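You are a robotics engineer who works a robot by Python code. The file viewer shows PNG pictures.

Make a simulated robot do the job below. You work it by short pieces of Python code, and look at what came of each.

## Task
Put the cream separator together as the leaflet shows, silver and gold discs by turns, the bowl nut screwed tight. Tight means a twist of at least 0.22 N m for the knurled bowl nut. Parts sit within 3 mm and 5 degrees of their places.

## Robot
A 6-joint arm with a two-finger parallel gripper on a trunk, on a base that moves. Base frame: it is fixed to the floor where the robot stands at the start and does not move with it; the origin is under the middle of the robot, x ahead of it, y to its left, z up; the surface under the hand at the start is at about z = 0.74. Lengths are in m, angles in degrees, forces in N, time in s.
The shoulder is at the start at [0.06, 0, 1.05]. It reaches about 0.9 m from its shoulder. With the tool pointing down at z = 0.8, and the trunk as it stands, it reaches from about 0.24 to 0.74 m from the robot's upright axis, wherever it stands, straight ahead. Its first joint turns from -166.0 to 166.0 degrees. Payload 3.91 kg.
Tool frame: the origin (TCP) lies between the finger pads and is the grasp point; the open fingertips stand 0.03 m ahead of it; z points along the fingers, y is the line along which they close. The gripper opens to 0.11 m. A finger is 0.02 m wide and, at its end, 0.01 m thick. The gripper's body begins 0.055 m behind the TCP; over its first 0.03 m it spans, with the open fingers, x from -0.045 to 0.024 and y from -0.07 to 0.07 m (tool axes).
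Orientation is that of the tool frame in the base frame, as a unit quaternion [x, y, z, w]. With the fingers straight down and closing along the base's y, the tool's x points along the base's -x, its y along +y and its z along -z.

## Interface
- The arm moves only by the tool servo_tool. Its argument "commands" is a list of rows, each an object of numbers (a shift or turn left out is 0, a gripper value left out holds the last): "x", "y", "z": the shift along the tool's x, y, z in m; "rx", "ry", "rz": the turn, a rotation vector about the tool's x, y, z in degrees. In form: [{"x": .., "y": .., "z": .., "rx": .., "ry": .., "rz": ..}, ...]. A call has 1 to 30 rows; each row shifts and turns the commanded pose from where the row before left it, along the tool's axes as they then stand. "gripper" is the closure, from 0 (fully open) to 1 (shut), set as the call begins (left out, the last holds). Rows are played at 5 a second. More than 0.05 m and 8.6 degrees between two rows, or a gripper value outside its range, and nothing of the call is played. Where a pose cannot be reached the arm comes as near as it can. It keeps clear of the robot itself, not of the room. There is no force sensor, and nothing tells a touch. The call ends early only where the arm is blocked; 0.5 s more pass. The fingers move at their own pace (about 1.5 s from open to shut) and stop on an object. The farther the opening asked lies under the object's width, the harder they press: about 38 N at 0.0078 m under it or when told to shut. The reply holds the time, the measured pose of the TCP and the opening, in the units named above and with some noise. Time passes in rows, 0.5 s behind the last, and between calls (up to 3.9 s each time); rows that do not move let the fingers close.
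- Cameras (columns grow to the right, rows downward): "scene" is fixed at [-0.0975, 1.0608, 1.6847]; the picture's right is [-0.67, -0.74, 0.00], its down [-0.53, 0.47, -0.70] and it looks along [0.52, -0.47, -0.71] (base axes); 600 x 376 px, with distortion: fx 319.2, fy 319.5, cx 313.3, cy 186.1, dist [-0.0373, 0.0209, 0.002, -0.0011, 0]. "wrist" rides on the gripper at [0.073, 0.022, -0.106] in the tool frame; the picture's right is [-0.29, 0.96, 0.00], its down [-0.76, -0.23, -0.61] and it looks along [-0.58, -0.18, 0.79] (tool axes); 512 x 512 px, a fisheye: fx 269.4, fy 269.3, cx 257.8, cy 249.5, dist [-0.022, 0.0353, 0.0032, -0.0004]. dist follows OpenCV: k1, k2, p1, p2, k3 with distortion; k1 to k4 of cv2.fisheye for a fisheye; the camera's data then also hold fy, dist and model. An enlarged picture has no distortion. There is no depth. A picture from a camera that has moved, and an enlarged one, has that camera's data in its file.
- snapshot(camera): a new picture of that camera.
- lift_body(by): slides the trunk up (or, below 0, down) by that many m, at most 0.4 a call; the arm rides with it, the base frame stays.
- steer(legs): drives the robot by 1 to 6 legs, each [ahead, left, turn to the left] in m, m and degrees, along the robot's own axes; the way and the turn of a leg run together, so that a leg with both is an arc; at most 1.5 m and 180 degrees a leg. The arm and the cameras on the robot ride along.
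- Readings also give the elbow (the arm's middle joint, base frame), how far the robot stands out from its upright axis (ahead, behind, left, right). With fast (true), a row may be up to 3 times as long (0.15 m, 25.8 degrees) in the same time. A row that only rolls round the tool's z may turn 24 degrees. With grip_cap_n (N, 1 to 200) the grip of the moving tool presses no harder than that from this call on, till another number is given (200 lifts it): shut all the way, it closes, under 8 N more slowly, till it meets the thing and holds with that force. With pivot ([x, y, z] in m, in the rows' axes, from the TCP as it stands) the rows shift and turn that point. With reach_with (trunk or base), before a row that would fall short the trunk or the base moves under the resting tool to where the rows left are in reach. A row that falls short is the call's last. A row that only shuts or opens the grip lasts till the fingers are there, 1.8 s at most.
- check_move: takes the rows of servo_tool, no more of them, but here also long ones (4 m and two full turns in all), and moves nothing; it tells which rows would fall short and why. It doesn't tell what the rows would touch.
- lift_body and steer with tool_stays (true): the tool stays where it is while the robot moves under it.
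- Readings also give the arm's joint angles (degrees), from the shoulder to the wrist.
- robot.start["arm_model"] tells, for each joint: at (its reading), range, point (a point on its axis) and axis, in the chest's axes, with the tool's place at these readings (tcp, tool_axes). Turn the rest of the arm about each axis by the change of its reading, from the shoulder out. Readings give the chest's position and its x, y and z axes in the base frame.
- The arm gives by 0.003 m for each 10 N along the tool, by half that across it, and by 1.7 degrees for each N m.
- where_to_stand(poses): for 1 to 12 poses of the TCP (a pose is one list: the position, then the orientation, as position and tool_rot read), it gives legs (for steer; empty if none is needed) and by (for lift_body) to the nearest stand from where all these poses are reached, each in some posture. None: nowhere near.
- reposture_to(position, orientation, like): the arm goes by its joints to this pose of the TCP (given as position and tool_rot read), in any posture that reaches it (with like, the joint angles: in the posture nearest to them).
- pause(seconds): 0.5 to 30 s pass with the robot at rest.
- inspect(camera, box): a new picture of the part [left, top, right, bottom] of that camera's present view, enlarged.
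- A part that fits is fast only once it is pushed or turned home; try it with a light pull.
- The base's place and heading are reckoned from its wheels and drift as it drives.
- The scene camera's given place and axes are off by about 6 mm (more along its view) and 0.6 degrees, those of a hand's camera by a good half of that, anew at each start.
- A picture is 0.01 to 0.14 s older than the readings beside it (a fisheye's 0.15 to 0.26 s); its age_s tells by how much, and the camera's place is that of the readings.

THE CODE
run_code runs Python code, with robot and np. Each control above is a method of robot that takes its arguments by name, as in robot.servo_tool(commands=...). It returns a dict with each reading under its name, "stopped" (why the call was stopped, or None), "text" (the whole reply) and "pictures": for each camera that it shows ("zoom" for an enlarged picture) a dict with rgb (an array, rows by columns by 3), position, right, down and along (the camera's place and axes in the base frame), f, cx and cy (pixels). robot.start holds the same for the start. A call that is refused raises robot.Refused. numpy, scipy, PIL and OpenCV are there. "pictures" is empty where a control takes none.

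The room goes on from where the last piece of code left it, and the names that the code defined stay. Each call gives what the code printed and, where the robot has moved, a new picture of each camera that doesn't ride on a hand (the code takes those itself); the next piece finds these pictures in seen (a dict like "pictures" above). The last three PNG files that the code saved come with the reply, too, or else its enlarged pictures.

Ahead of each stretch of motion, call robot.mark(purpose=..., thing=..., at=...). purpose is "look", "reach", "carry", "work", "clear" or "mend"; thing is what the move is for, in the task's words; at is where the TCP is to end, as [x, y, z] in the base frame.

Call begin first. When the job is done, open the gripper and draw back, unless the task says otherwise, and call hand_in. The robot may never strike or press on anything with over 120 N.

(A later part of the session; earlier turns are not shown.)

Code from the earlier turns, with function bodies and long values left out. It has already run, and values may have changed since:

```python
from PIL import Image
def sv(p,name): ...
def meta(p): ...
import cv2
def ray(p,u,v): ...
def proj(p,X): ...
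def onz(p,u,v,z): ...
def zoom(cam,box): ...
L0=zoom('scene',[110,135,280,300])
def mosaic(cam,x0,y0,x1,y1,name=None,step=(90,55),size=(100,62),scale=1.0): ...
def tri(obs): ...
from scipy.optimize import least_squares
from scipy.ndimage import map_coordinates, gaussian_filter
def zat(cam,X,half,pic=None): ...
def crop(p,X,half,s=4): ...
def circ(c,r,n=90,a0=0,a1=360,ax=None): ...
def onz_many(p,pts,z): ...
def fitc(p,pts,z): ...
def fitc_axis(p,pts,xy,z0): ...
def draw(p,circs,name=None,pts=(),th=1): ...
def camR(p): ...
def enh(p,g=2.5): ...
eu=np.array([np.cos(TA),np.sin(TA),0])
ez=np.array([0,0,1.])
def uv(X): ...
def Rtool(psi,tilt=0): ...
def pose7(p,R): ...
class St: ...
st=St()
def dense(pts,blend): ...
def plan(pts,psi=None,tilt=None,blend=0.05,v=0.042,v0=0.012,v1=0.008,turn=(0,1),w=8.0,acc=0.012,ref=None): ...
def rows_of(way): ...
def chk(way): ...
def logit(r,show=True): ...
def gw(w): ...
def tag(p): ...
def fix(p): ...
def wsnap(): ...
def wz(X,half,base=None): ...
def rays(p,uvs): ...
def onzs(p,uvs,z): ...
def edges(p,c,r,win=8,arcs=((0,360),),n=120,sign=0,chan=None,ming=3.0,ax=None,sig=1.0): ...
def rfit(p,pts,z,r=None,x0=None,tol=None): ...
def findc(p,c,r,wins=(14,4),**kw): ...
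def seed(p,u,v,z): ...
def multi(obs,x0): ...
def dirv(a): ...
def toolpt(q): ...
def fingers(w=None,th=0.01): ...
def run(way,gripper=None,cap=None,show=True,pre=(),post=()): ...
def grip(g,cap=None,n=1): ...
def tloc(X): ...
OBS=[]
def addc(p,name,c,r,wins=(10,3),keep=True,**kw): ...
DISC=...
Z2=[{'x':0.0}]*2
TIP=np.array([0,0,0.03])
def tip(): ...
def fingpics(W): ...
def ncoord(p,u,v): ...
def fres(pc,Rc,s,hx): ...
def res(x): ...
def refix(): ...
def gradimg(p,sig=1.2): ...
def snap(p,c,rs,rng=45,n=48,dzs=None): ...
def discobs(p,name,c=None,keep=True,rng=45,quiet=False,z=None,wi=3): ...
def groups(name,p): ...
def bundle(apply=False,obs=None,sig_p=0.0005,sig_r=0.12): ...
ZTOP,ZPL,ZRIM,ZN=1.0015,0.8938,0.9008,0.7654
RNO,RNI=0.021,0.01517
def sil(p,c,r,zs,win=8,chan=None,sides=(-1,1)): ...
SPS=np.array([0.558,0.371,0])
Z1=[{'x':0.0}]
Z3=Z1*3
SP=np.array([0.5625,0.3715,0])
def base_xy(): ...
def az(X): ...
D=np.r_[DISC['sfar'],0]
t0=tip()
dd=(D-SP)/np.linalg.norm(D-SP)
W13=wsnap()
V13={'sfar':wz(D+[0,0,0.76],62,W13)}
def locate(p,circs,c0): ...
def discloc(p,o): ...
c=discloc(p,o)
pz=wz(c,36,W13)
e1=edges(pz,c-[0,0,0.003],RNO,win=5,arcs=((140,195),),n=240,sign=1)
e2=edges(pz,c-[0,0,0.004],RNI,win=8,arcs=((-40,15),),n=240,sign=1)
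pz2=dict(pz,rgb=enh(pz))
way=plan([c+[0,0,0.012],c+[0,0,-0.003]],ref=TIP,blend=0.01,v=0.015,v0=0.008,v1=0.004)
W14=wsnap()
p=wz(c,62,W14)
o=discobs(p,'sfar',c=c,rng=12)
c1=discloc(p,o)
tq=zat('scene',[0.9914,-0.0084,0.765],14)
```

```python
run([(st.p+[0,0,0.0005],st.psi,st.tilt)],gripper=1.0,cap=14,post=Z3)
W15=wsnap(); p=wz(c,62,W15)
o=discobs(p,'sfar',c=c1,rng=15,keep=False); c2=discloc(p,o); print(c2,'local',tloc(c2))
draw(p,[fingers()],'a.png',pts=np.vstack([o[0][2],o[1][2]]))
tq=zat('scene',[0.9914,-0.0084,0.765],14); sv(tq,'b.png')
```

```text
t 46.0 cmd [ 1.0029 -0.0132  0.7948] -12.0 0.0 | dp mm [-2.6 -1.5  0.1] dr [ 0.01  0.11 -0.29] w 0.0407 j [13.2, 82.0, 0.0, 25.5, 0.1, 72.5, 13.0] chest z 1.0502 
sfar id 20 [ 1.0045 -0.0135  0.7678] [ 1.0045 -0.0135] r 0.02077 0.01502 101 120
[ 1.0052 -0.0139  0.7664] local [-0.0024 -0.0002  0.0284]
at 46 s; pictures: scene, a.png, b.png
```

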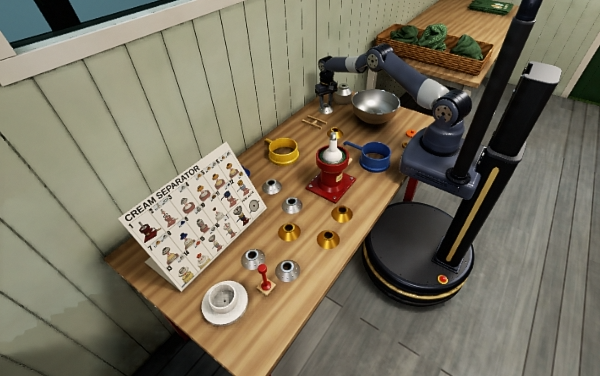

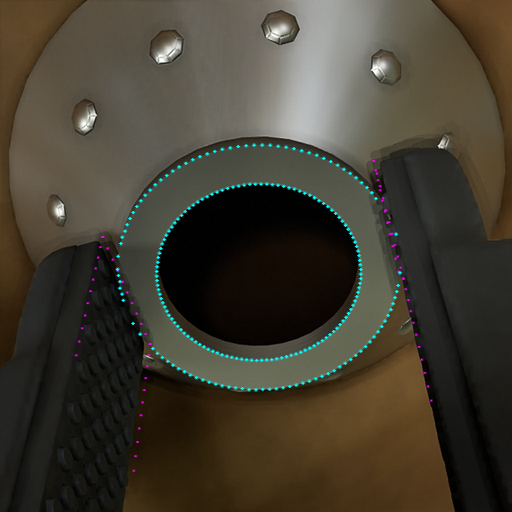

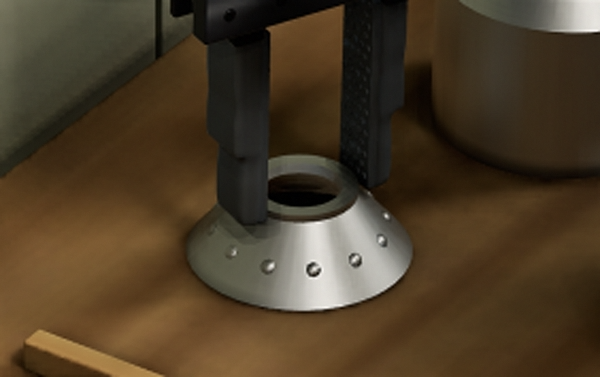

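```python
NL=tloc(c2)
robot.mark(purpose='carry',thing='silver disc',at=[0.5625,0.3715,0.957])
way=plan([tip()+[-0.003,0.002,0.035]],ref=TIP,v=0.02,v0=0.005,v1=0.012)
run(way,post=Z2)
def inhand(name='x',show=None):
    W=wsnap(); c=toolpt(NL)[0]; p=wz(c,62,W); o=discobs(p,name,c=c,rng=25,keep=False,quiet=True); c=discloc(p,o)
    if show: draw(p,[],show,pts=np.vstack([o[0][2],o[1][2]]))
    print('in hand',tloc(c),len(o[0][2]),len(o[1][2])); return tloc(c),W
l,W=inhand(show='a.png')
tq=zat('scene',[0.9914,-0.0084,0.785],14); sv(tq,'b.png')
```

```text
t 47.1 cmd [ 0.9999 -0.0112  0.8298] -12.0 0.0 | dp mm [-1.3 -1.1 -0.1] dr [ 0.02  0.23 -0.29] w 0.0407 j [12.9, 77.9, 0.0, 27.8, 0.1, 74.3, 13.2] chest z 1.0502 
in hand [-0.0024 -0.0002  0.0283] 93 105
at 47 s; pictures: scene, a.png, b.png
```

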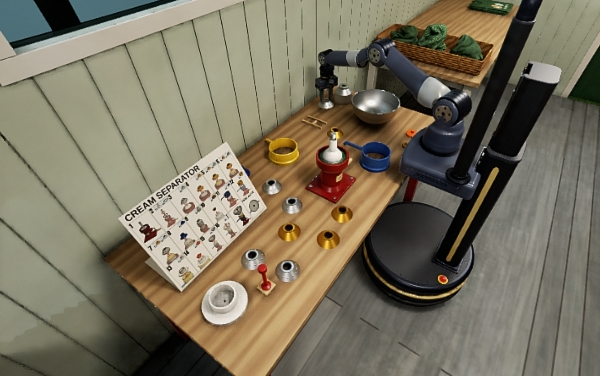

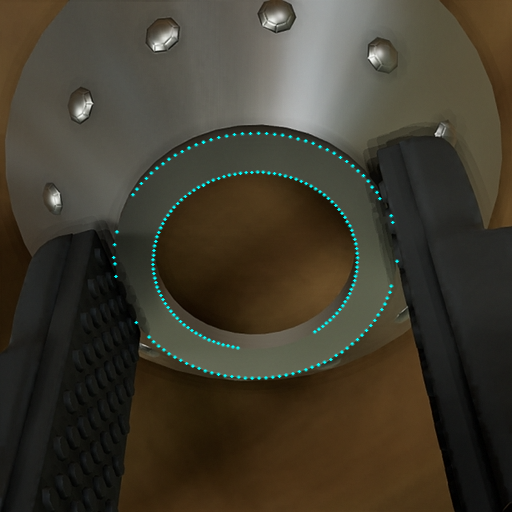

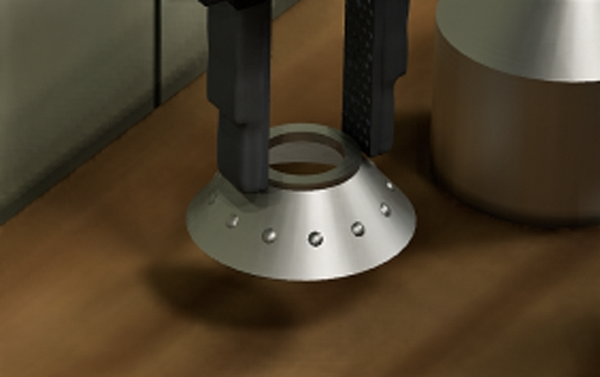

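```python
NL=l
def to_spindle(psi,lift=0.0,zc=1.047,zs=0.993,v=0.044):
    n0=toolpt(NL)[0]; d=np.r_[(n0-SP)[:2],0]; L=np.linalg.norm(d); d/=L
    pts=[n0+[0,0,max(0.07,lift)]] if n0[2]<0.78 else []
    k=min(0.13,L*0.8)
    if L<0.3: pts=[np.r_[n0[:2],zc],SP+[0,0,zc],SP+[0,0,zs]]; bl=[0.1,0.018]
    else: pts+=[SP+k*d+[0,0,zc],SP+[0,0,zc],SP+[0,0,zs]]; bl=([0.05] if len(pts)==4 else [])+[0.1,0.018]
    return pts,bl
def plan2(pts,slow,**kw):
    """as plan, with the speed held down near given points: slow=[(point,speed per row)]"""
    return plan(pts,slow=slow,**kw)
def plan(pts,psi=None,tilt=None,blend=0.05,v=0.042,v0=0.012,v1=0.008,turn=(0,1),w=8.0,acc=0.012,ref=None,alat=0.008):
    psi=st.psi if psi is None else psi; tilt=st.tilt if tilt is None else tilt
    ref=np.zeros(3) if ref is None else np.array(ref,float)
    P=dense([st.p+Rtool(st.psi,st.tilt)@ref]+list(pts),blend)
    s=np.r_[0,np.cumsum(np.linalg.norm(np.diff(P,axis=0),axis=1))]
    L=s[-1]; N=600; ss=np.linspace(0,1,N)
    if L>1e-6: P=np.stack([np.interp(ss*L,s,P[:,k]) for k in range(3)],1)
    else: P=np.repeat(P[:1],N,0)
    a=np.clip((ss-turn[0])/(turn[1]-turn[0]),0,1); a=0.6*a+0.4*a*a*(3-2*a)
    ps=st.psi+(psi-st.psi)*a; ti=st.tilt+(tilt-st.tilt)*a
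    T=np.array([P[i]-Rtool(ps[i],ti[i])@ref for i in range(N)])
    dP=np.diff(P,axis=0); ds=np.maximum(np.linalg.norm(dP,axis=1),1e-12); tg=dP/ds[:,None]
    kap=np.r_[0,np.linalg.norm(np.diff(tg,axis=0),axis=1)/ds[1:]]; kap=gaussian_filter(kap,3)
    vl=np.minimum(v,np.sqrt(alat/np.maximum(kap,1e-6))); vl=np.maximum(vl,min(v,0.004)); vl[0]=min(vl[0],v0); vl[-1]=min(vl[-1],v1)
    for i in range(1,N-1): vl[i]=min(vl[i],np.sqrt(vl[i-1]**2+2*acc*0.7*ds[i]))
    for i in range(N-3,-1,-1): vl[i]=min(vl[i],np.sqrt(vl[i+1]**2+2*acc*0.6*ds[i]))
    dt=np.maximum(np.maximum(ds/vl,np.linalg.norm(np.diff(T,axis=0),axis=1)/0.048),np.hypot(np.diff(ps),np.diff(ti))/w)
    t=np.r_[0,np.cumsum(dt)]; n=max(1,int(np.ceil(t[-1]-1e-6))); tt=np.linspace(0,t[-1],n+1)[1:]
    return [(np.array([np.interp(x,t,T[:,k]) for k in range(3)]),float(np.interp(x,t,ps)),float(np.interp(x,t,ti))) for x in tt]
pts,bl=to_spindle(43)
way=plan(pts,psi=43,ref=NL,blend=bl,turn=(0.05,0.8),v=0.044); chk(way)
print(np.array([q+Rtool(a_,b_)@NL for q,a_,b_ in way])[-10:])
run(way,post=Z2)
def spindle_vs_disc(show='a.png'):
    W=wsnap(); cn=toolpt(NL)[0]; p=wz((cn+np.r_[SP[:2],ZTOP])/2,62,W)
    e=edges(p,cn,RNO,win=5,sign=-1,sig=0.8,ming=2); c1,r1,k1=rfit(p,e,cn[2],RNO)
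    cs=snap(p,np.r_[SP[:2],ZTOP],[0.009,0.011],rng=30,dzs=[0,-0.002])
    c,r,k=findc(p,cs,0.009,wins=(4,2),sig=0.8); cs=locate(p,[(k,0.009,0)],c)
    print('neck',c1,'r %.5f'%r1,len(k1),'local',tloc(c1),'| top',c,'r %.5f'%r,len(k),'by size',cs)
    draw(p,[(cn,RNI)],show,pts=np.vstack([k1,k])); return c1,c,cs,p,k
cn,cs,cs2,p,k=spindle_vs_disc()
tq=zat('scene',[0.558,0.371,0.965],36); sv(tq,'b.png')
```

```text
22 rows; every row is in reach
[[0.6701 0.2777 1.0328]
 [0.6401 0.3038 1.0433]
 [0.6144 0.3262 1.047 ]
 [0.5937 0.3443 1.047 ]
 [0.5782 0.3578 1.047 ]
 [0.5681 0.3666 1.0447]
 [0.5633 0.3708 1.0366]
 [0.5625 0.3715 1.0214]
 [0.5625 0.3715 1.0038]
 [0.5625 0.3715 0.993 ]]
t 52.4 cmd [0.5606 0.37   1.0213] 43.0 0.0 | dp mm [ 0.3  1.6 -0.3] dr [ 0.    0.   -0.18] w 0.0407 j [-46.0, 29.9, 0.0, 82.3, 0.0, 67.7, 17.3] chest z 1.0494 
neck [0.5625 0.3715 0.993 ] r 0.02101 107 local [-0.0024 -0.0002  0.0283] | top [0.5632 0.3713 1.0015] r 0.00900 120 by size [0.5632 0.3713 1.0014]
at 52 s; pictures: scene, a.png, b.png
```

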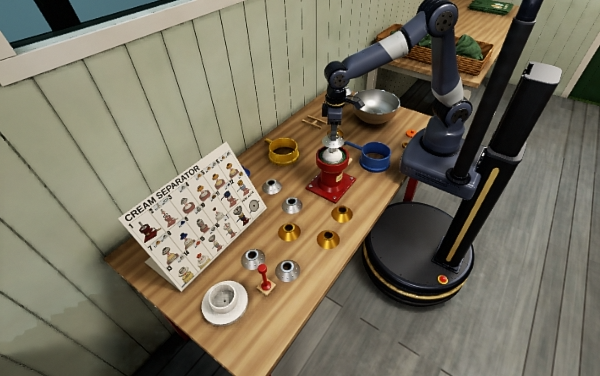

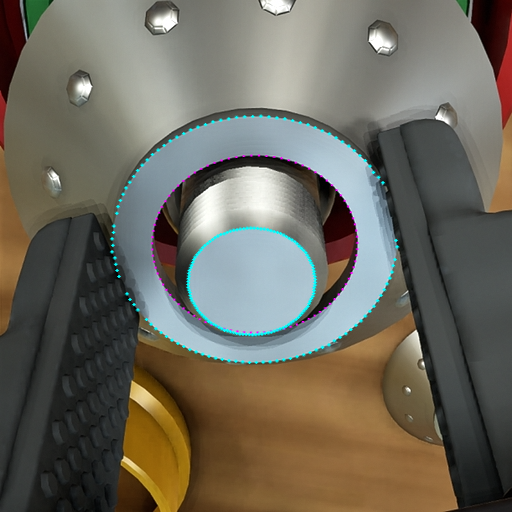

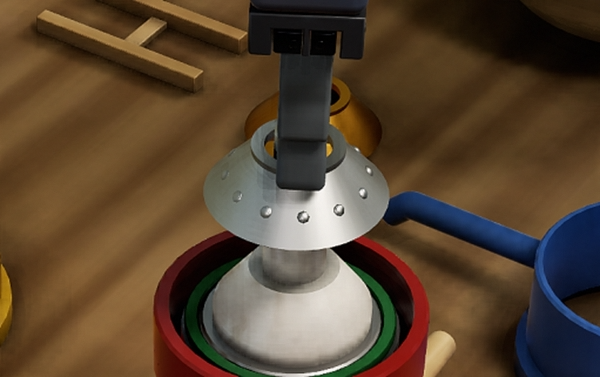

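```python
OBS.append((p,'sp_top',k))
A=np.r_[cs[:2],0]
way=plan([A+[0,0,0.986],A+[0,0,0.9288]],ref=NL,blend=0.006,v=0.013,v0=0.006,v1=0.005)
run(way,post=Z2)
W=wsnap(); p=wz(toolpt(NL)[0]+[0,0,0.01],85,W)
e=edges(p,toolpt(NL)[0],RNO,win=6,sign=-1,sig=0.8,ming=2,arcs=((150,300),)); c1,r1,k1=rfit(p,e,toolpt(NL)[0][2],RNO); print(tloc(c1),r1,len(k1))
draw(p,[],'a.png',pts=k1)
tq=zat('scene',[0.558,0.371,0.93],26); sv(tq,'b.png'); TQ0=tq
```

```text
t 54.1 cmd [0.5613 0.3698 0.9571] 43.0 0.0 | dp mm [-1.1 -0.9  0.2] dr [-0.04  0.11 -0.04] w 0.0407 j [-45.9, 35.1, 0.0, 86.6, 0.0, 58.3, 16.8] chest z 1.0495 
[-0.0023 -0.      0.0283] 0.020903087855797364 49
at 54 s; pictures: scene, a.png, b.png
```

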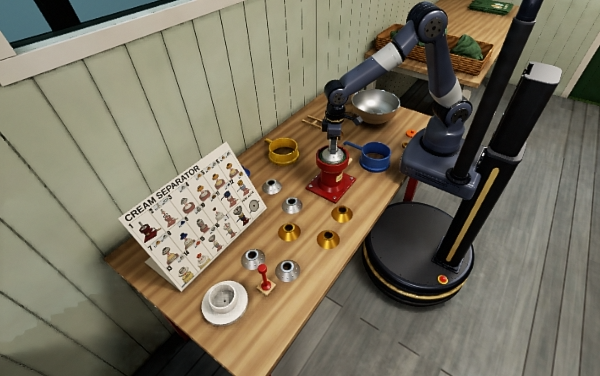

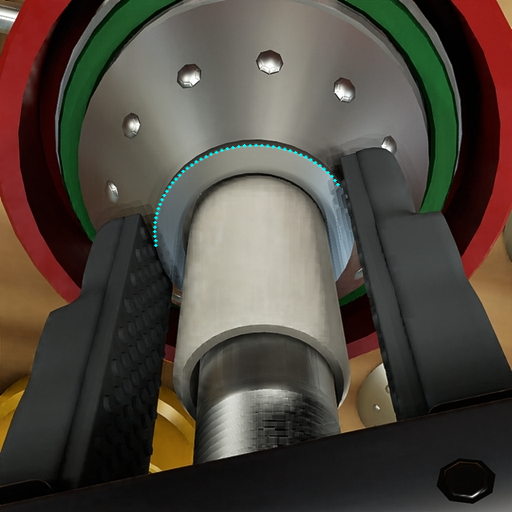

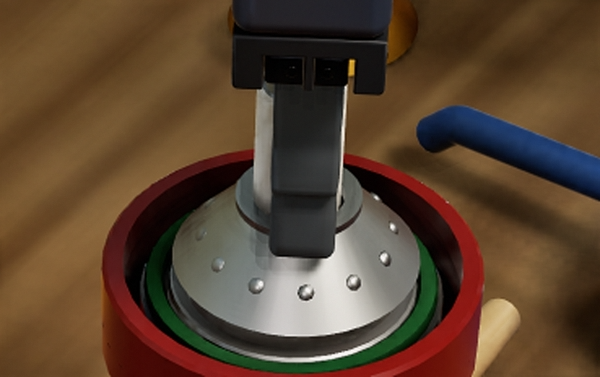

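```python
def settle_shift(a,b,box):
    x0,y0,x1,y1=box; ga=cv2.cvtColor(a['rgb'],cv2.COLOR_RGB2GRAY).astype(np.float32); gb=cv2.cvtColor(b['rgb'],cv2.COLOR_RGB2GRAY).astype(np.float32)
    m=cv2.matchTemplate(gb[y0-25:y1+25,x0-8:x1+8],ga[y0:y1,x0:x1],cv2.TM_CCOEFF_NORMED); i=np.unravel_index(np.argmax(m),m.shape)
    mm=np.linalg.norm(proj(a,SPS+[0,0,0.92])-proj(a,SPS+[0,0,0.921])); return (i[0]-25)/mm,(i[1]-8),float(m.max())
def release(thing,w=0.052):
    robot.mark(purpose='clear',thing=thing,at=[float(st.p[0]),float(st.p[1]),1.07]); grip(gw(w))
def to_disc(name,thing,psi=None,w=None,dz=0.022):
    D=np.r_[DISC[name][:2],0]; robot.mark(purpose='reach',thing=thing,at=[float(D[0]),float(D[1]),0.794])
    psi=az(D)-12 if psi is None else psi
    t0=tip(); L=np.linalg.norm(D-SP); dd=(D-SP)/L
    if L>0.3: pts=[np.r_[t0[:2],1.04],SP+0.12*dd+[0,0,1.04],D+[0,0,0.88],D+[0,0,ZN+dz]]; bl=[0.035,0.1,0.07]
    else: pts=[np.r_[t0[:2],1.04],D+[0,0,1.04],D+[0,0,ZN+dz]]; bl=[0.035,0.12]
    way=plan(pts,psi=psi,ref=TIP,blend=bl,turn=(0.2,0.85),v=0.046,alat=0.012,v1=0.006); chk(way)
    run(way,post=Z2,gripper=None if w is None else gw(w))
    W=wsnap(); p=wz(D+[0,0,0.765],62,W); o=discobs(p,name,rng=30); c=discloc(p,o); print('disc at',c)
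    return c,p,o
release('silver disc')
tq=zat('scene',[0.558,0.371,0.93],26); print('settled mm',settle_shift(TQ0,tq,(205,275,385,310)))
c,p,o=to_disc('gfar','gold disc')
draw(p,[],'a.png',pts=np.vstack([o[0][2],o[1][2]]))
tq=zat('scene',[0.558,0.371,0.93],26); sv(tq,'b.png'); STK=[tq]
```

```text
t 54.7 cmd [0.5613 0.3698 0.9571] 43.0 0.0 | dp mm [-0.7 -0.6 -0.7] dr [-0.15  0.06 -0.04] w 0.0518 j [-45.8, 35.2, 0.0, 86.7, 0.0, 58.3, 16.8] chest z 1.0494 
settled mm (np.float64(0.0), np.int64(0), 0.9218733906745911)
20 rows; every row is in reach
t 59.2 cmd [0.8087 0.1038 0.8174] 2.9 0.0 | dp mm [-0.   0.2 -3.1] dr [0.11 0.   0.16] w 0.0518 j [-1.1, 55.0, 0.0, 81.1, 0.0, 43.9, 11.9] chest z 1.0494 
gfar id 25 [0.8096 0.1046 0.7654] [0.8097 0.1046] r 0.02138 0.01545 120 119
disc at [0.8083 0.1049 0.7682]
at 59 s; pictures: scene, a.png, b.png
```

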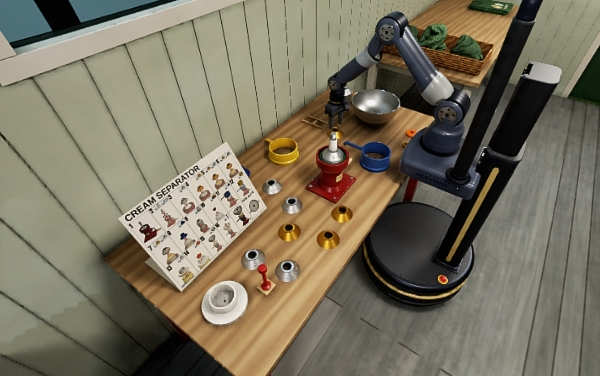

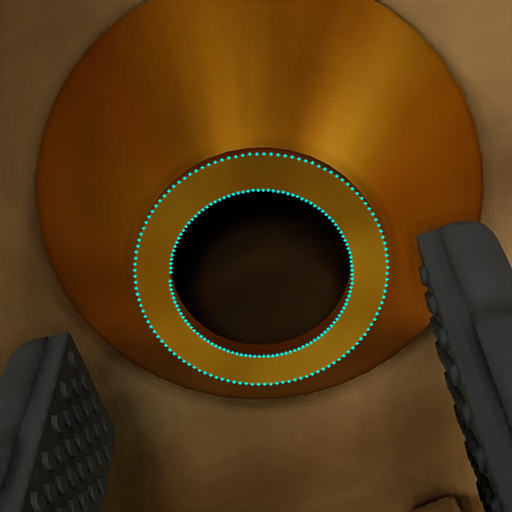

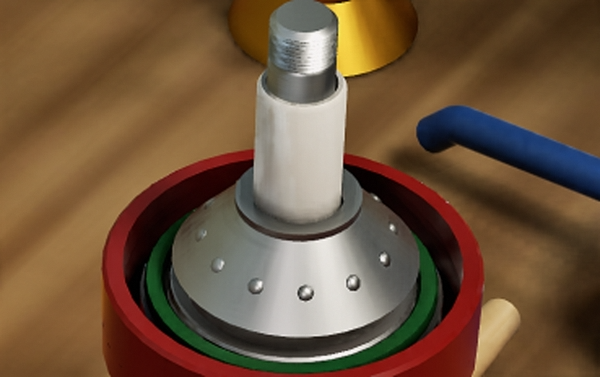

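```python
def pick_disc(name,c,depth=0.0030,zn=None):
    global NL
    zn=ZN if zn is None else zn
    zt=(0.5*c[2]+0.5*zn)-depth
    way=plan([np.r_[c[:2],zt+0.008],np.r_[c[:2],zt]],ref=TIP,blend=0.008,v=0.012,v0=0.008,v1=0.004)
    run(way,post=Z2)
    p=wz(c,62); o=discobs(p,name,c=c,rng=20,quiet=True); c1=discloc(p,o); l=tloc(c1); print('before closing',l)
    dz=c1[2]-depth-tip()[2]; dy=Rtool(st.psi,st.tilt)[:,1]*l[1]*(abs(l[1])>0.001)
    assert abs(dz)<0.005 and abs(l[0])<0.005 and abs(l[1])<0.004
    run([(st.p+[0,0,dz if abs(dz)>0.0004 else 0]+dy,st.psi,st.tilt)],gripper=1.0,cap=14,post=Z3)
    p=wz(c1,62); o=discobs(p,name,c=c1,rng=20,quiet=True,keep=False); c2=discloc(p,o); NL=tloc(c2); print('held',NL,'w',st.w)
    draw(p,[],'a.png',pts=np.vstack([o[0][2],o[1][2]]))
    return 0.0398<st.w<0.0425 and NL[2]<0.0289
ok=pick_disc('gfar',c); print(ok)
```

```text
t 60.3 cmd [0.8083 0.1049 0.7938] 2.9 0.0 | dp mm [ 0.4 -1.1 -1.9] dr [0.11 0.   0.16] w 0.0518 j [-1.2, 57.9, 0.0, 80.6, 0.0, 41.4, 12.0] chest z 1.0494 
before closing [-0.0001  0.001   0.0258]
t 61.6 cmd [0.8082 0.106  0.795 ] 2.9 0.0 | dp mm [-0.6 -2.   0.4] dr [-0.12  0.23  0.16] w 0.039 j [-1.2, 57.6, 0.0, 80.6, 0.0, 41.9, 12.1] chest z 1.0495 
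held [ 0.0003 -0.      0.0285] w 0.039
False
at 62 s; pictures: scene, a.png
```

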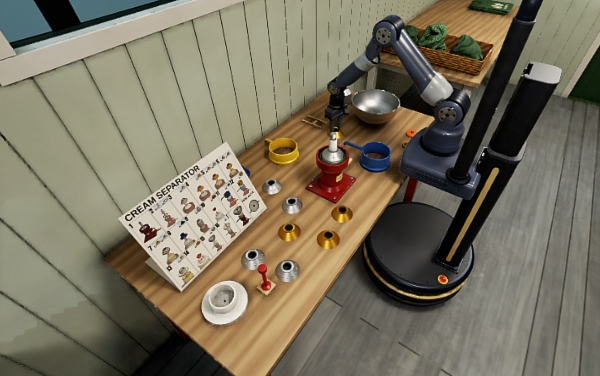

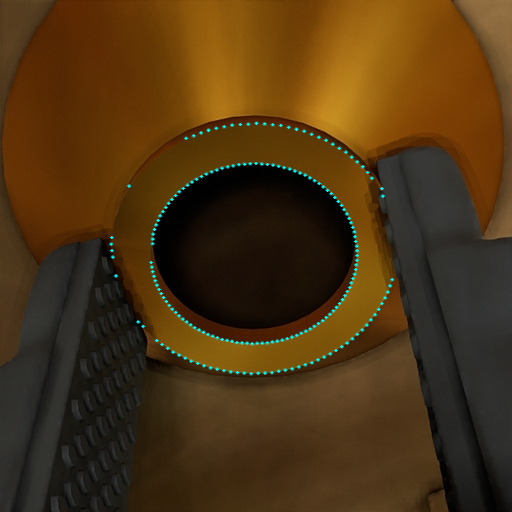

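```python
robot.mark(purpose='carry',thing='gold disc',at=[0.5625,0.3715,0.961])
way=plan([tip()+[-0.001,0.001,0.03]],ref=TIP,v=0.015,v0=0.003,v1=0.012)
run(way,post=Z2,cap=8,gripper=1.0,pre=Z1)
l,W=inhand(show='a.png')
tq=zat('scene',[0.798,0.109,0.785],16); sv(tq,'b.png')
```

```text
t 63.5 cmd [0.8072 0.107  0.825 ] 2.9 0.0 | dp mm [-0.4 -0.9 -3.2] dr [-0.12  0.23  0.16] w 0.0385 j [-1.4, 54.1, 0.0, 81.1, -0.1, 45.0, 12.4] chest z 1.0494 
in hand [-0.0005 -0.0001  0.0283] 85 105
at 64 s; pictures: scene, a.png, b.png
```

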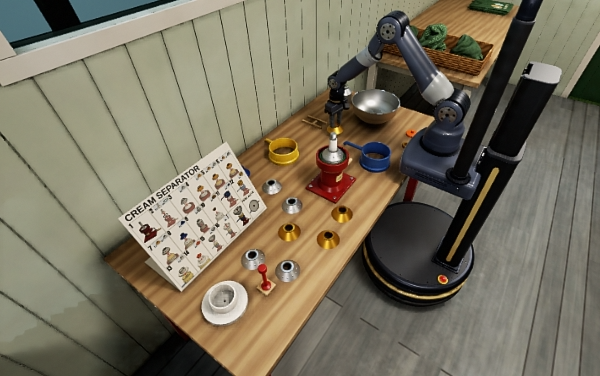

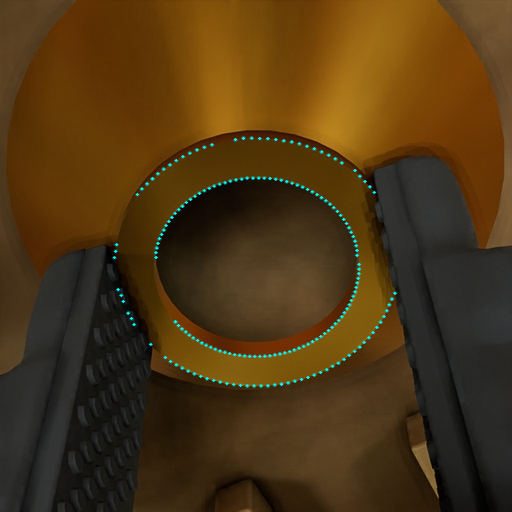

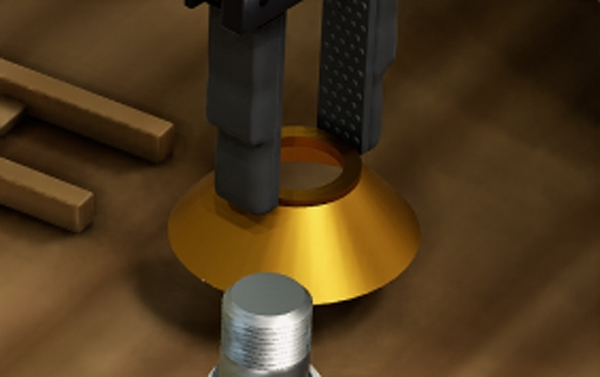

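```python
def disc_pose(show=None):
    W=wsnap(); c=toolpt(NL)[0]; p=wz(c,80,W); o=discobs(p,'x',c=c,rng=25,keep=False,quiet=True); c=discloc(p,o)
    cb=c-[0,0,0.0265]; cb=snap(p,cb,[0.0415],rng=25)
    e=edges(p,cb,0.0415,win=4,sig=0.8,ming=2,arcs=((st.psi+110,st.psi+250),)); c2,r2,k2=rfit(p,e,cb[2],0.0415)
    if show: draw(p,[],show,pts=np.vstack([o[0][2],o[1][2],k2]))
    print('neck',tloc(c),'rim',tloc(c2),round(r2,5),len(k2)); return tloc(c),tloc(c2)
disc_pose()
for i in range(2):
    r=robot.pause(seconds=1.0); logit(r); disc_pose('a.png')
```

```text
neck [-0.0005 -0.0001  0.0284] rim [-0.0007 -0.0002  0.0549] 0.04152 46
t 64.5 cmd [0.8072 0.107  0.825 ] 2.9 0.0 | dp mm [-0.4 -0.9 -3.2] dr [-0.12  0.23  0.16] w 0.0385 j [-1.4, 54.1, 0.0, 81.1, -0.1, 45.0, 12.4] chest z 1.0494 
neck [-0.0005 -0.0001  0.0284] rim [-0.0007 -0.0002  0.0549] 0.04152 46
t 65.5 cmd [0.8072 0.107  0.825 ] 2.9 0.0 | dp mm [-0.4 -0.9 -3.2] dr [-0.12  0.23  0.16] w 0.0385 j [-1.4, 54.1, 0.0, 81.1, -0.1, 45.0, 12.4] chest z 1.0494 
neck [-0.0005 -0.0001  0.0284] rim [-0.0007 -0.0002  0.0549] 0.04153 46
at 66 s; pictures: scene, a.png
```

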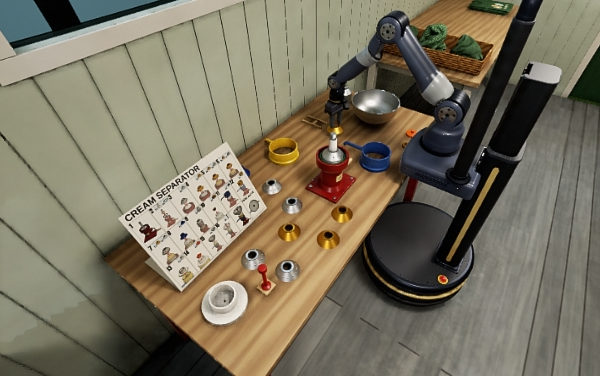

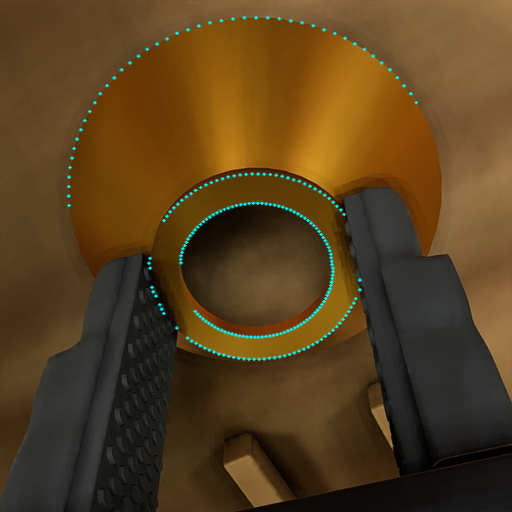

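```python
NL=l; SP=np.array([0.563,0.3713,0])
def carry_disc(psi=43,cap=None):
    n0=toolpt(NL)[0]; d=np.r_[(n0-SP)[:2],0]; L=np.linalg.norm(d); d/=L; zc=1.047; zs=0.993
    if L<0.3: pts=[np.r_[n0[:2],zc-0.08],SP+0.085*d+[0,0,zc],SP+[0,0,zc],SP+[0,0,zs]]; bl=[0.08,0.06,0.018]
    else: pts=[n0+[0,0,0.08],SP+0.12*d+[0,0,zc],SP+[0,0,zc],SP+[0,0,zs]]; bl=[0.07,0.1,0.018]
    way=plan(pts,psi=psi,ref=NL,blend=bl,turn=(0.08,0.8),v=0.044,v0=0.008,alat=0.009)
    P=np.array([q+Rtool(a_,b_)@NL for q,a_,b_ in way]); P=np.vstack([np.linspace(P[i],P[i+1],10) for i in range(len(P)-1)])
    rr=np.linalg.norm(P[:,:2]-SP[:2],axis=1); bad=(rr<0.06)&(rr>0.012)&(P[:,2]-0.0265<ZTOP+0.006)
    assert not bad.any(),P[bad]
    chk(way); run(way,post=Z2,cap=cap)
    return spindle_vs_disc()
cn,cs,cs2,p,k=carry_disc(cap=10)
```

```text
19 rows; every row is in reach
t 70.0 cmd [0.5626 0.371  1.0213] 43.0 0.0 | dp mm [-0.6  0.2 -1.4] dr [ 0.06  0.15 -0.29] w 0.0385 j [-45.7, 30.1, 0.0, 82.1, 0.2, 67.7, 16.9] chest z 1.0501 
neck [0.563  0.3713 0.993 ] r 0.02100 93 local [-0.0005 -0.0001  0.0283] | top [0.5638 0.3721 1.0015] r 0.00907 120 by size [0.5633 0.3718 1.0025]
at 70 s; pictures: scene, a.png
```

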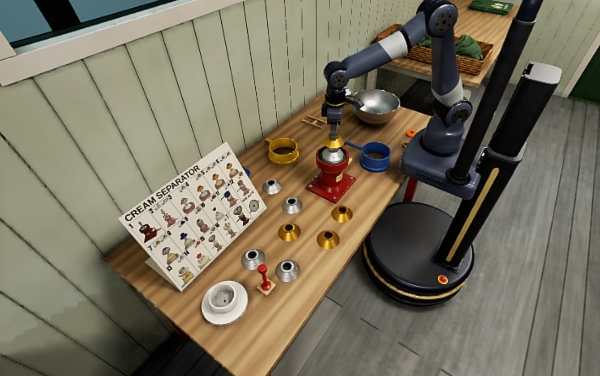

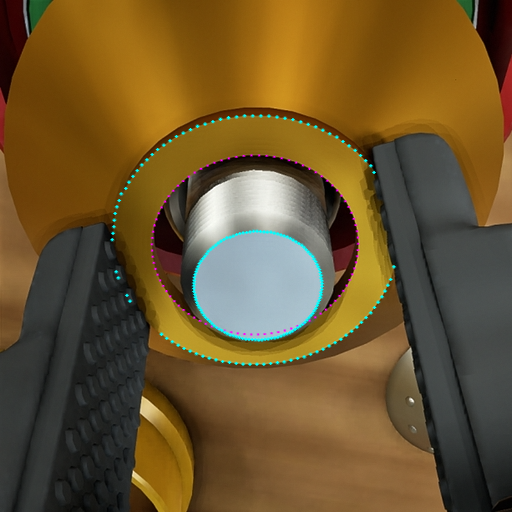

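```python
def lower_disc(cs,zn):
    A=np.r_[cs[:2],0]; z=zn+(cs[2]-ZTOP)*0.7
    way=plan([A+[0,0,0.987],A+[0,0,z]],ref=NL,blend=0.006,v=0.013,v0=0.006,v1=0.005)
    run(way,post=Z1)
    return zat('scene',[0.558,0.371,0.93],26)
TQ0=lower_disc(cs2,0.9335)
p=wz(toolpt(NL)[0]+[0,0,0.01],85); draw(p,[(toolpt(NL)[0],RNO)],'a.png')
assert 0.037<st.w<0.043
release('gold disc')
tq=zat('scene',[0.558,0.371,0.93],26); Image.fromarray(np.hstack([TQ0['rgb'],tq['rgb']])).save('b.png')
```

```text
t 71.4 cmd [0.5628 0.3715 0.9625] 43.0 0.0 | dp mm [-0.3  0.6 -1.3] dr [ 0.    0.   -0.29] w 0.0385 j [-45.8, 35.0, 0.0, 85.7, 0.2, 59.2, 17.0] chest z 1.0503 
t 72.3 cmd [0.5628 0.3715 0.9625] 43.0 0.0 | dp mm [-0.9 -0.3 -2.4] dr [-0.04  0.11 -0.08] w 0.0527 j [-45.9, 35.2, 0.0, 85.8, 0.0, 59.0, 16.8] chest z 1.0501
at 72 s; pictures: scene, a.png, b.png
```

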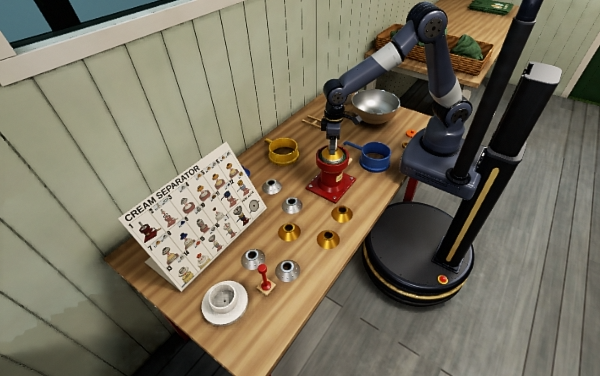

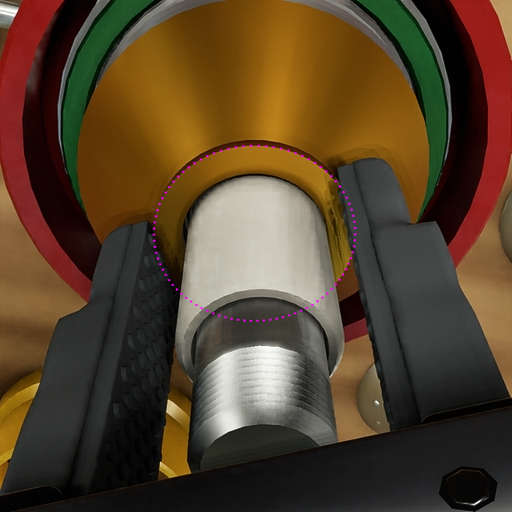

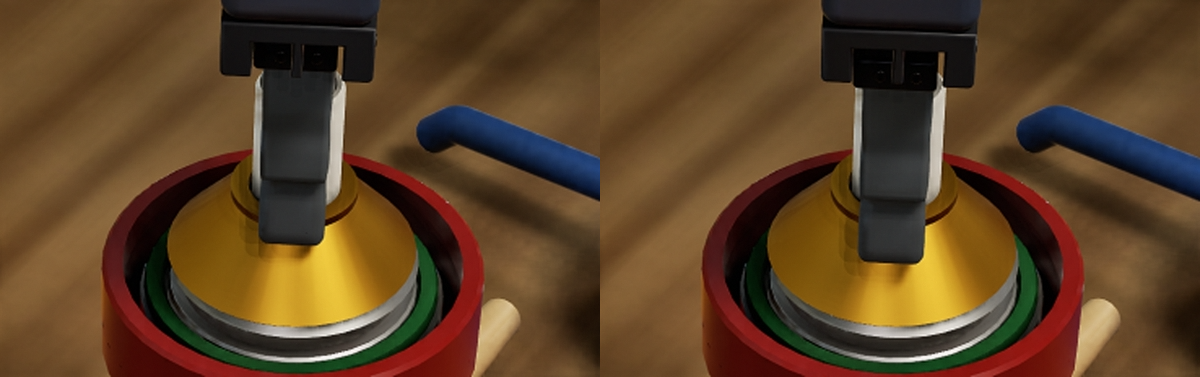

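```python
OFF=np.array([0.007,-0.002,0])
# leaflet corners from the scene view
lb_r=onz(L0,465,166,0.74); lb_l=onz(L0,270,356,0.74); print(lb_r,lb_l,np.linalg.norm(lb_r-lb_l))
def top_of(u,v,b):
    d=ray(L0,u,v); e=(lb_l-lb_r)/np.linalg.norm(lb_l-lb_r); return L0['position']+d*((b-L0['position'])@e)/(d@e)
lt_r=top_of(373,16,lb_r); lt_l=top_of(124,191,lb_l); print(lt_r,lt_l,uv(lt_r),uv(lb_r))
LEAF=np.array([(1-a)*((1-b)*lb_r+b*lt_r)+a*((1-b)*lb_l+b*lt_l) for a in np.linspace(0,1,30) for b in np.linspace(0,1,20)])+OFF
back=np.array([(1-a)*lt_r+a*lt_l for a in np.linspace(0,1,30)])+OFF
LEAF=np.vstack([LEAF]+[back+b*((uv(lt_r)[0]-uv(lb_r)[0])*eu-(lt_r[2]-0.74)*ez) for b in np.linspace(0,1,15)])
CYL=dict(stand=[0.563,0.3713,0.066,0.901],spindle=[0.563,0.3713,0.015,1.002],stack=[0.563,0.3713,0.042,0.96],tank=[0.772,-0.147,0.118,0.845],hood=[1.005,-0.155,0.049,0.836],
         blue=[0.532,0.128,0.07,0.808],yel=[0.842,0.402,0.07,0.798],plug=[0.365,0.848,0.016,0.85],cover=[0.405,0.972,0.07,0.79])
def armpts(p,psi,tilt,b=None):
    R=Rtool(psi,tilt); b=base_xy() if b is None else b; S=np.r_[b+0.06*eu[:2],st.r['chest position'][2]]; Wp=p-0.205*R[:,2]
    d=Wp-S; L=min(np.linalg.norm(d),0.7026); e=d/np.linalg.norm(d); a=(0.3654**2-0.3373**2+L*L)/(2*L); h=np.sqrt(max(0.3654**2-a*a,0)); n=ez-e*e[2]; n/=np.linalg.norm(n); E=S+a*e+h*n
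    o=[('upper',q,0.065) for q in np.linspace(S,E,8)]+[('fore',q,0.055) for q in np.linspace(E,Wp,10)]+[('wrist',q,0.048) for q in np.linspace(Wp,p-0.13*R[:,2],4)]
    o+=[('body',p+R@np.array([x,y,z]),0.008) for x in(-0.037,-0.01,0.016) for y in np.linspace(-0.068,0.068,7) for z in(-0.063,-0.09,-0.115)]
    o+=[('cam',p+R@np.array([0.083,0.025,-0.118]),0.03)]
    return o
def clear(way,b=None,skip=()):
    best={}
    for p,ps,ti in way:
        o=armpts(p,ps,ti,b); Q=np.array([q for _,q,_ in o]); rad=np.array([r for _,_,r in o])
        ds={k:np.hypot(np.maximum(np.hypot(Q[:,0]-c[0],Q[:,1]-c[1])-c[2],0),np.maximum(Q[:,2]-c[3],0))-rad for k,c in CYL.items() if k not in skip}
        ds['leaflet']=np.linalg.norm(Q[:,None]-LEAF[None],axis=2).min(1)-rad; ds['wall']=1.09-Q@eu-rad; ds['table']=Q[:,2]-0.74-rad
        for k,d in ds.items():
            i=int(np.argmin(d))
            if k not in best or d[i]<best[k][0]: best[k]=(round(float(d[i]),3),o[i][0])
    return {k:v for k,v in best.items() if v[0]<0.05}
def chk(way,skip=()):
    r=robot.check_move(commands=rows_of(way)[:30]); cl=clear(way,skip=skip); print(len(way),'rows;',r['text'],cl)
    assert 'every row is in reach' in r['text'] and all(v[0]>0.002 for v in cl.values())
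c,p,o=to_disc('s2','silver disc')
draw(p,[],'a.png',pts=np.vstack([o[0][2],o[1][2]]))
tq=zat('scene',[0.558,0.371,0.93],26); sv(tq,'b.png'); STK.append(tq)
```

```text
[0.6312 0.6487 0.74  ] [0.5297 1.0564 0.74  ] 0.4201166435937057
[0.7779 0.6853 0.9983] [0.6799 1.0938 0.9956] [0.9189 0.4799] [0.7678 0.4794]
19 rows; every row is in reach {'spindle': (0.03, 'body')}
t 76.8 cmd [0.5812 0.5683 0.8174] 55.2 0.0 | dp mm [-0.1 -1.7 -0.2] dr [-0.31  0.1  -0.02] w 0.0527 j [-53.2, 74.3, 0.0, 37.9, -0.1, 68.0, 12.1] chest z 1.0504 
s2 id 34 [0.5813 0.5696 0.7654] [0.5813 0.5696] r 0.02117 0.01530 120 120
disc at [0.5808 0.5692 0.7667]
at 77 s; pictures: scene, a.png, b.png
```

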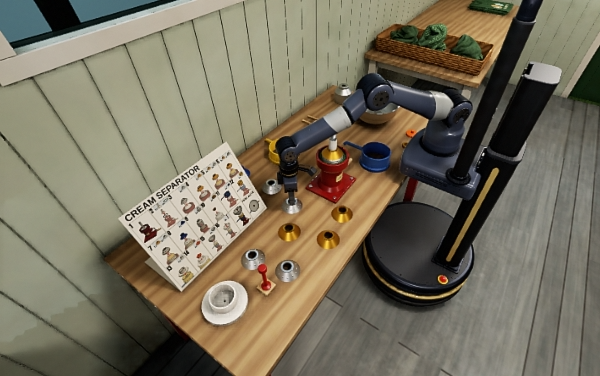

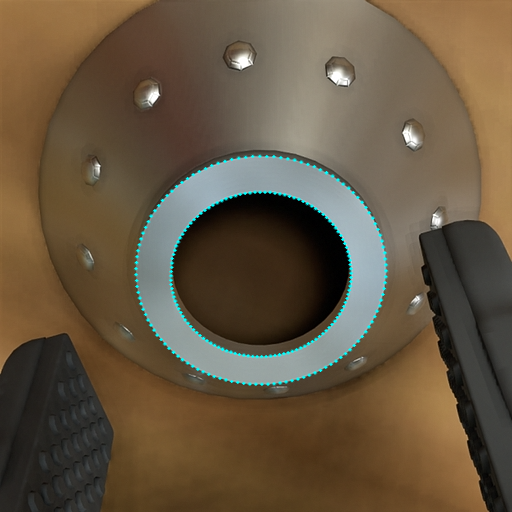

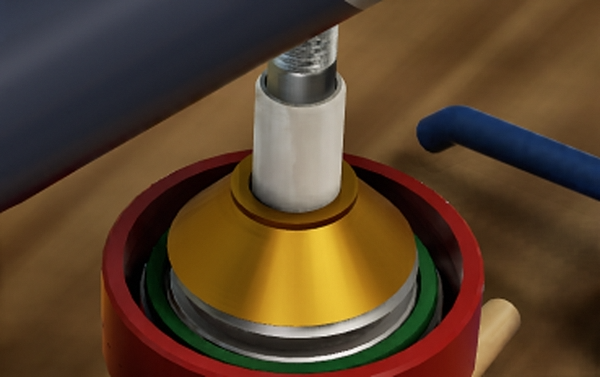

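```python
def close_disc(name,c1,depth=0.0030,cap=12):
    global NL
    l=tloc(c1); print('before closing',l); R=Rtool(st.psi,st.tilt)
    dz=c1[2]-depth-tip()[2]; dxy=R[:,1]*l[1]*(abs(l[1])>0.0008)+R[:,0]*l[0]*(abs(l[0])>0.002)
    assert abs(dz)<0.006 and abs(l[0])<0.006 and abs(l[1])<0.005
    run([(st.p+[0,0,dz if abs(dz)>0.0004 else 0]+dxy,st.psi,st.tilt)],gripper=1.0,cap=cap,post=Z3)
    p=wz(c1,62); o=discobs(p,name,c=c1,rng=25,quiet=True,keep=False); c2=discloc(p,o); NL=tloc(c2); print('held',NL,'w',st.w)
    draw(p,[],'c.png',pts=np.vstack([o[0][2],o[1][2]]))
    return 0.038<st.w<0.0425 and NL[2]<0.0288
def pick_disc(name,c,depth=0.0030):
    zt=(0.5*c[2]+0.5*ZN)-depth
    run(plan([np.r_[c[:2],zt+0.008],np.r_[c[:2],zt]],ref=TIP,blend=0.008,v=0.012,v0=0.008,v1=0.004),post=Z2)
    p=wz(c,62); o=discobs(p,name,c=c,rng=20,quiet=True); return close_disc(name,discloc(p,o))
ok=pick_disc('s2',c); print(ok)
if ok:
    robot.mark(purpose='carry',thing='silver disc',at=[0.563,0.3713,0.965])
    cn,cs,cs2,p,k=carry_disc()
```

```text
t 77.8 cmd [0.5808 0.5692 0.793 ] 55.2 0.0 | dp mm [-0.8 -0.7 -2.6] dr [-0.31  0.1  -0.02] w 0.0527 j [-53.3, 76.9, 0.0, 37.1, -0.1, 66.2, 12.2] chest z 1.0504 
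before closing [-0.0002  0.      0.0247]
t 79.1 cmd [0.5808 0.5692 0.7953] 55.2 0.0 | dp mm [-2.  -0.1 -1.1] dr [ 0.05  0.15 -0.02] w 0.0382 j [-53.3, 76.4, 0.0, 37.5, 0.2, 65.9, 12.1] chest z 1.0504 
held [0.0056 0.0001 0.0283] w 0.0382
True
18 rows; every row is in reach {}
t 83.2 cmd [0.5671 0.3751 1.0213] 43.0 0.0 | dp mm [-0.6  0.1 -1. ] dr [0.   0.   0.18] w 0.0383 j [-45.6, 30.8, 0.0, 80.9, 0.0, 68.2, 16.5] chest z 1.0497 
neck [0.5635 0.3716 0.993 ] r 0.02098 98 local [ 0.005  -0.0001  0.0283] | top [0.5639 0.3719 1.0015] r 0.00896 120 by size [0.5642 0.3721 1.0009]
at 83 s; pictures: scene, c.png, a.png
```

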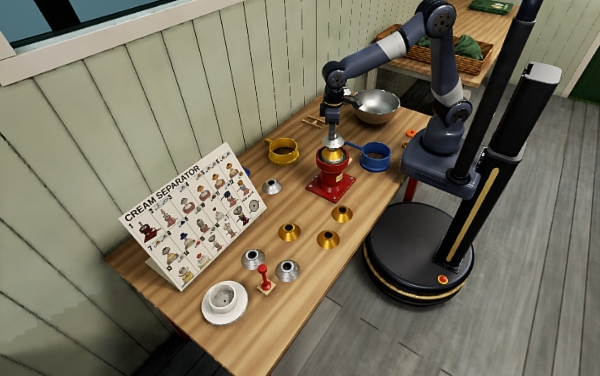

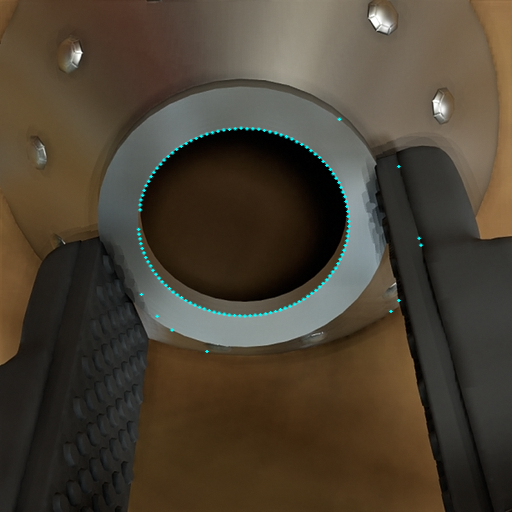

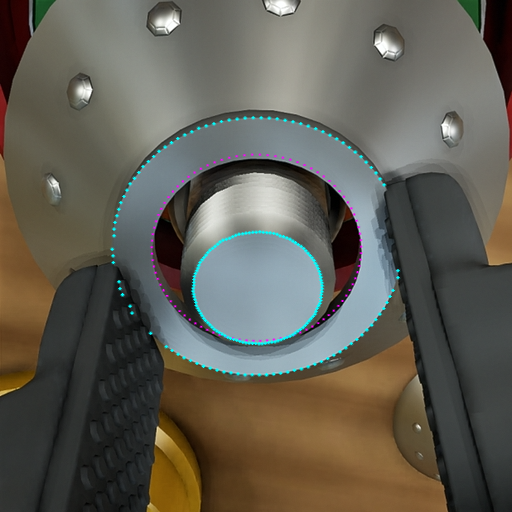

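```python
NL=tloc(cn)
def put_disc(n,thing):
    global NL
    NL=tloc(cn); assert np.linalg.norm((cs2-cn)[:2])<0.003 and abs(cs2[2]-ZTOP)<0.004
    A=(cs+cs2)/2; A[2]=cs2[2]
    TQ0=lower_disc(A,0.9292+0.0041*(n-1)+0.0012)
    p=wz(toolpt(NL)[0]+[0,0,0.01],85); draw(p,[(toolpt(NL)[0],RNO)],'a.png')
    assert 0.037<st.w<0.043
    release(thing)
    tq=zat('scene',[0.558,0.371,0.93],26); Image.fromarray(np.hstack([TQ0['rgb'],tq['rgb']])).save('b.png')
put_disc(3,'silver disc')
```

```text
t 84.5 cmd [0.5677 0.3755 0.9665] 43.0 0.0 | dp mm [-1.6 -0.6  0.4] dr [0.   0.   0.18] w 0.0383 j [-45.5, 35.2, 0.0, 84.3, 0.0, 60.3, 16.4] chest z 1.0499 
t 85.3 cmd [0.5677 0.3755 0.9665] 43.0 0.0 | dp mm [-1.  -0.1 -1.2] dr [0.   0.   0.18] w 0.0523 j [-45.5, 35.5, 0.0, 84.5, 0.0, 60.0, 16.4] chest z 1.0497
at 85 s; pictures: scene, a.png, b.png
```

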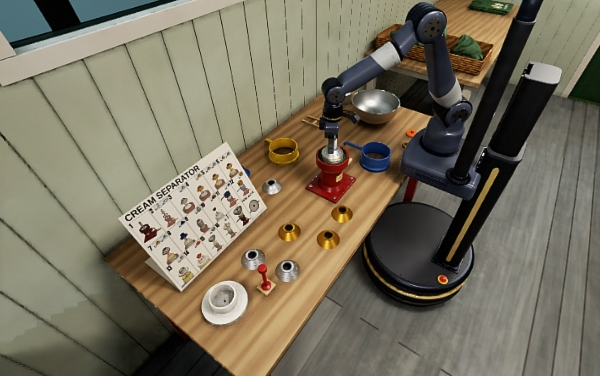

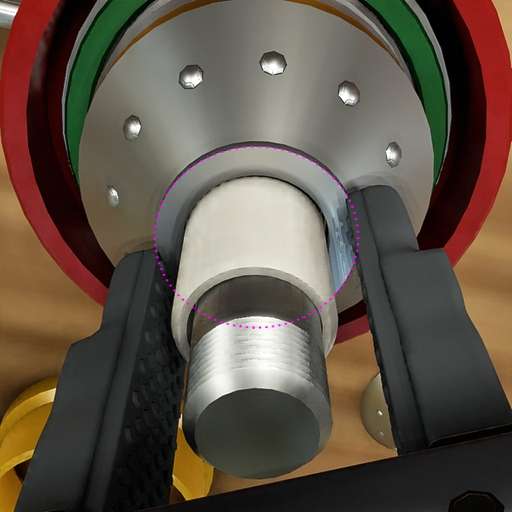

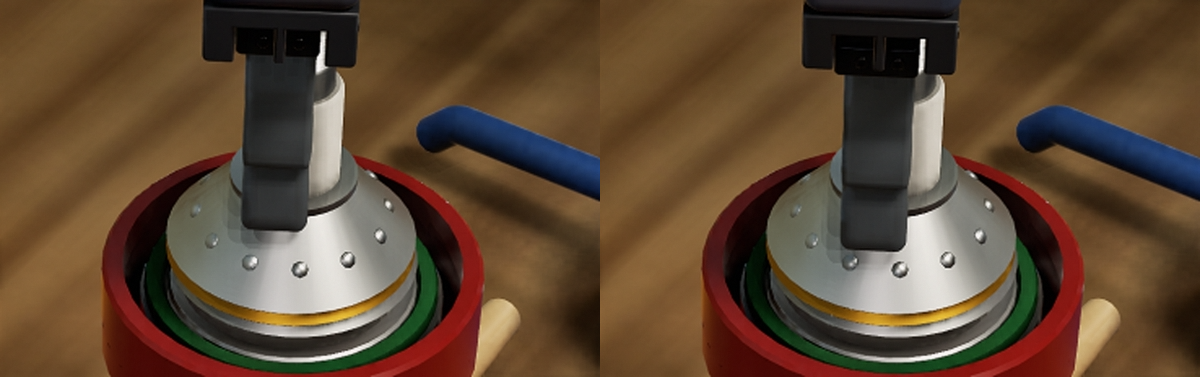

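```python
def to_disc(name,thing,psi=None,w=None,dz=0.001,zn=None,go=True):
    D=np.r_[DISC[name][:2],0]; robot.mark(purpose='reach',thing=thing,at=[float(D[0]),float(D[1]),0.794])
    psi=az(D)-12 if psi is None else psi; zn=ZN if zn is None else zn
    t0=tip(); L=np.linalg.norm(D-SP); dd=(D-SP)/L
    if L>0.3: pts=[np.r_[t0[:2],1.04],SP+0.12*dd+[0,0,1.04],D+[0,0,0.88],D+[0,0,zn+dz]]; bl=[0.035,0.1,0.07]
    else: pts=[np.r_[t0[:2],1.04],D+[0,0,1.04],D+[0,0,zn+dz]]; bl=[0.035,0.12]
    way=plan(pts,psi=psi,ref=TIP,blend=bl,turn=(0.2,0.8),v=0.046,alat=0.012,v1=0.003,acc=0.011); chk(way)
    run(way,post=Z2,gripper=None if w is None else gw(w))
    W=wsnap(); p=wz(D+[0,0,zn],62,W); o=discobs(p,name,rng=35,z=zn+0.0015,wi=4); c=discloc(p,o); print('disc at',c,'local',tloc(c))
    draw(p,[],'a.png',pts=np.vstack([o[0][2],o[1][2]]))
    return c
def close_disc(name,c1,depth=0.0030,cap=12):
    global NL
    l=tloc(c1); R=Rtool(st.psi,st.tilt)
    dz=c1[2]-depth-tip()[2]; dxy=R[:,1]*l[1]*(abs(l[1])>0.0008)+R[:,0]*l[0]*(abs(l[0])>0.0015)
    assert abs(dz)<0.007 and abs(l[0])<0.007 and abs(l[1])<0.005
    run([(st.p+[0,0,dz if abs(dz)>0.0004 else 0]+dxy,st.psi,st.tilt)],gripper=1.0,cap=cap,post=Z3)
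    c0=toolpt([0,0,0.0283])[0]; p=wz(c0,62); o=discobs(p,name,c=c0,rng=50,quiet=True,keep=False); c2=discloc(p,o); NL=tloc(c2); print('held',NL,'w',st.w,len(o[0][2]),len(o[1][2]))
    draw(p,[],'c.png',pts=np.vstack([o[0][2],o[1][2]]))
    return 0.038<st.w<0.0425 and NL[2]<0.0288 and abs(NL[0])<0.0065
def stackpic(name='b.png'):
    tq=zat('scene',[0.558,0.371,0.94],26); sv(tq,name); STK.append(tq); return tq
c=to_disc('g1','gold disc',psi=75)
stackpic()
print('px per mm',np.linalg.norm(proj(STK[0],SPS+[-0.03,0.03,0.91])-proj(STK[0],SPS+[-0.03,0.03,0.911])))
```

```text
19 rows; every row is in reach {'stand': (0.023, 'body'), 'spindle': (0.035, 'body'), 'stack': (0.047, 'body')}
t 90.3 cmd [0.418  0.4528 0.7964] 75.0 0.0 | dp mm [-1.1 -0.4 -1.1] dr [-0.18 -0.14 -0.11] w 0.0523 j [-65.9, 56.5, 0.0, 82.8, -0.1, 40.6, 5.0] chest z 1.0497 
g1 id 40 [0.4194 0.454  0.7669] [0.4194 0.454 ] r 0.02091 0.01512 101 120
disc at [0.4196 0.4543 0.7664] local [-0.0018 -0.0012  0.03  ]
px per mm 2.361902143412324
at 90 s; pictures: scene, a.png, b.png
```

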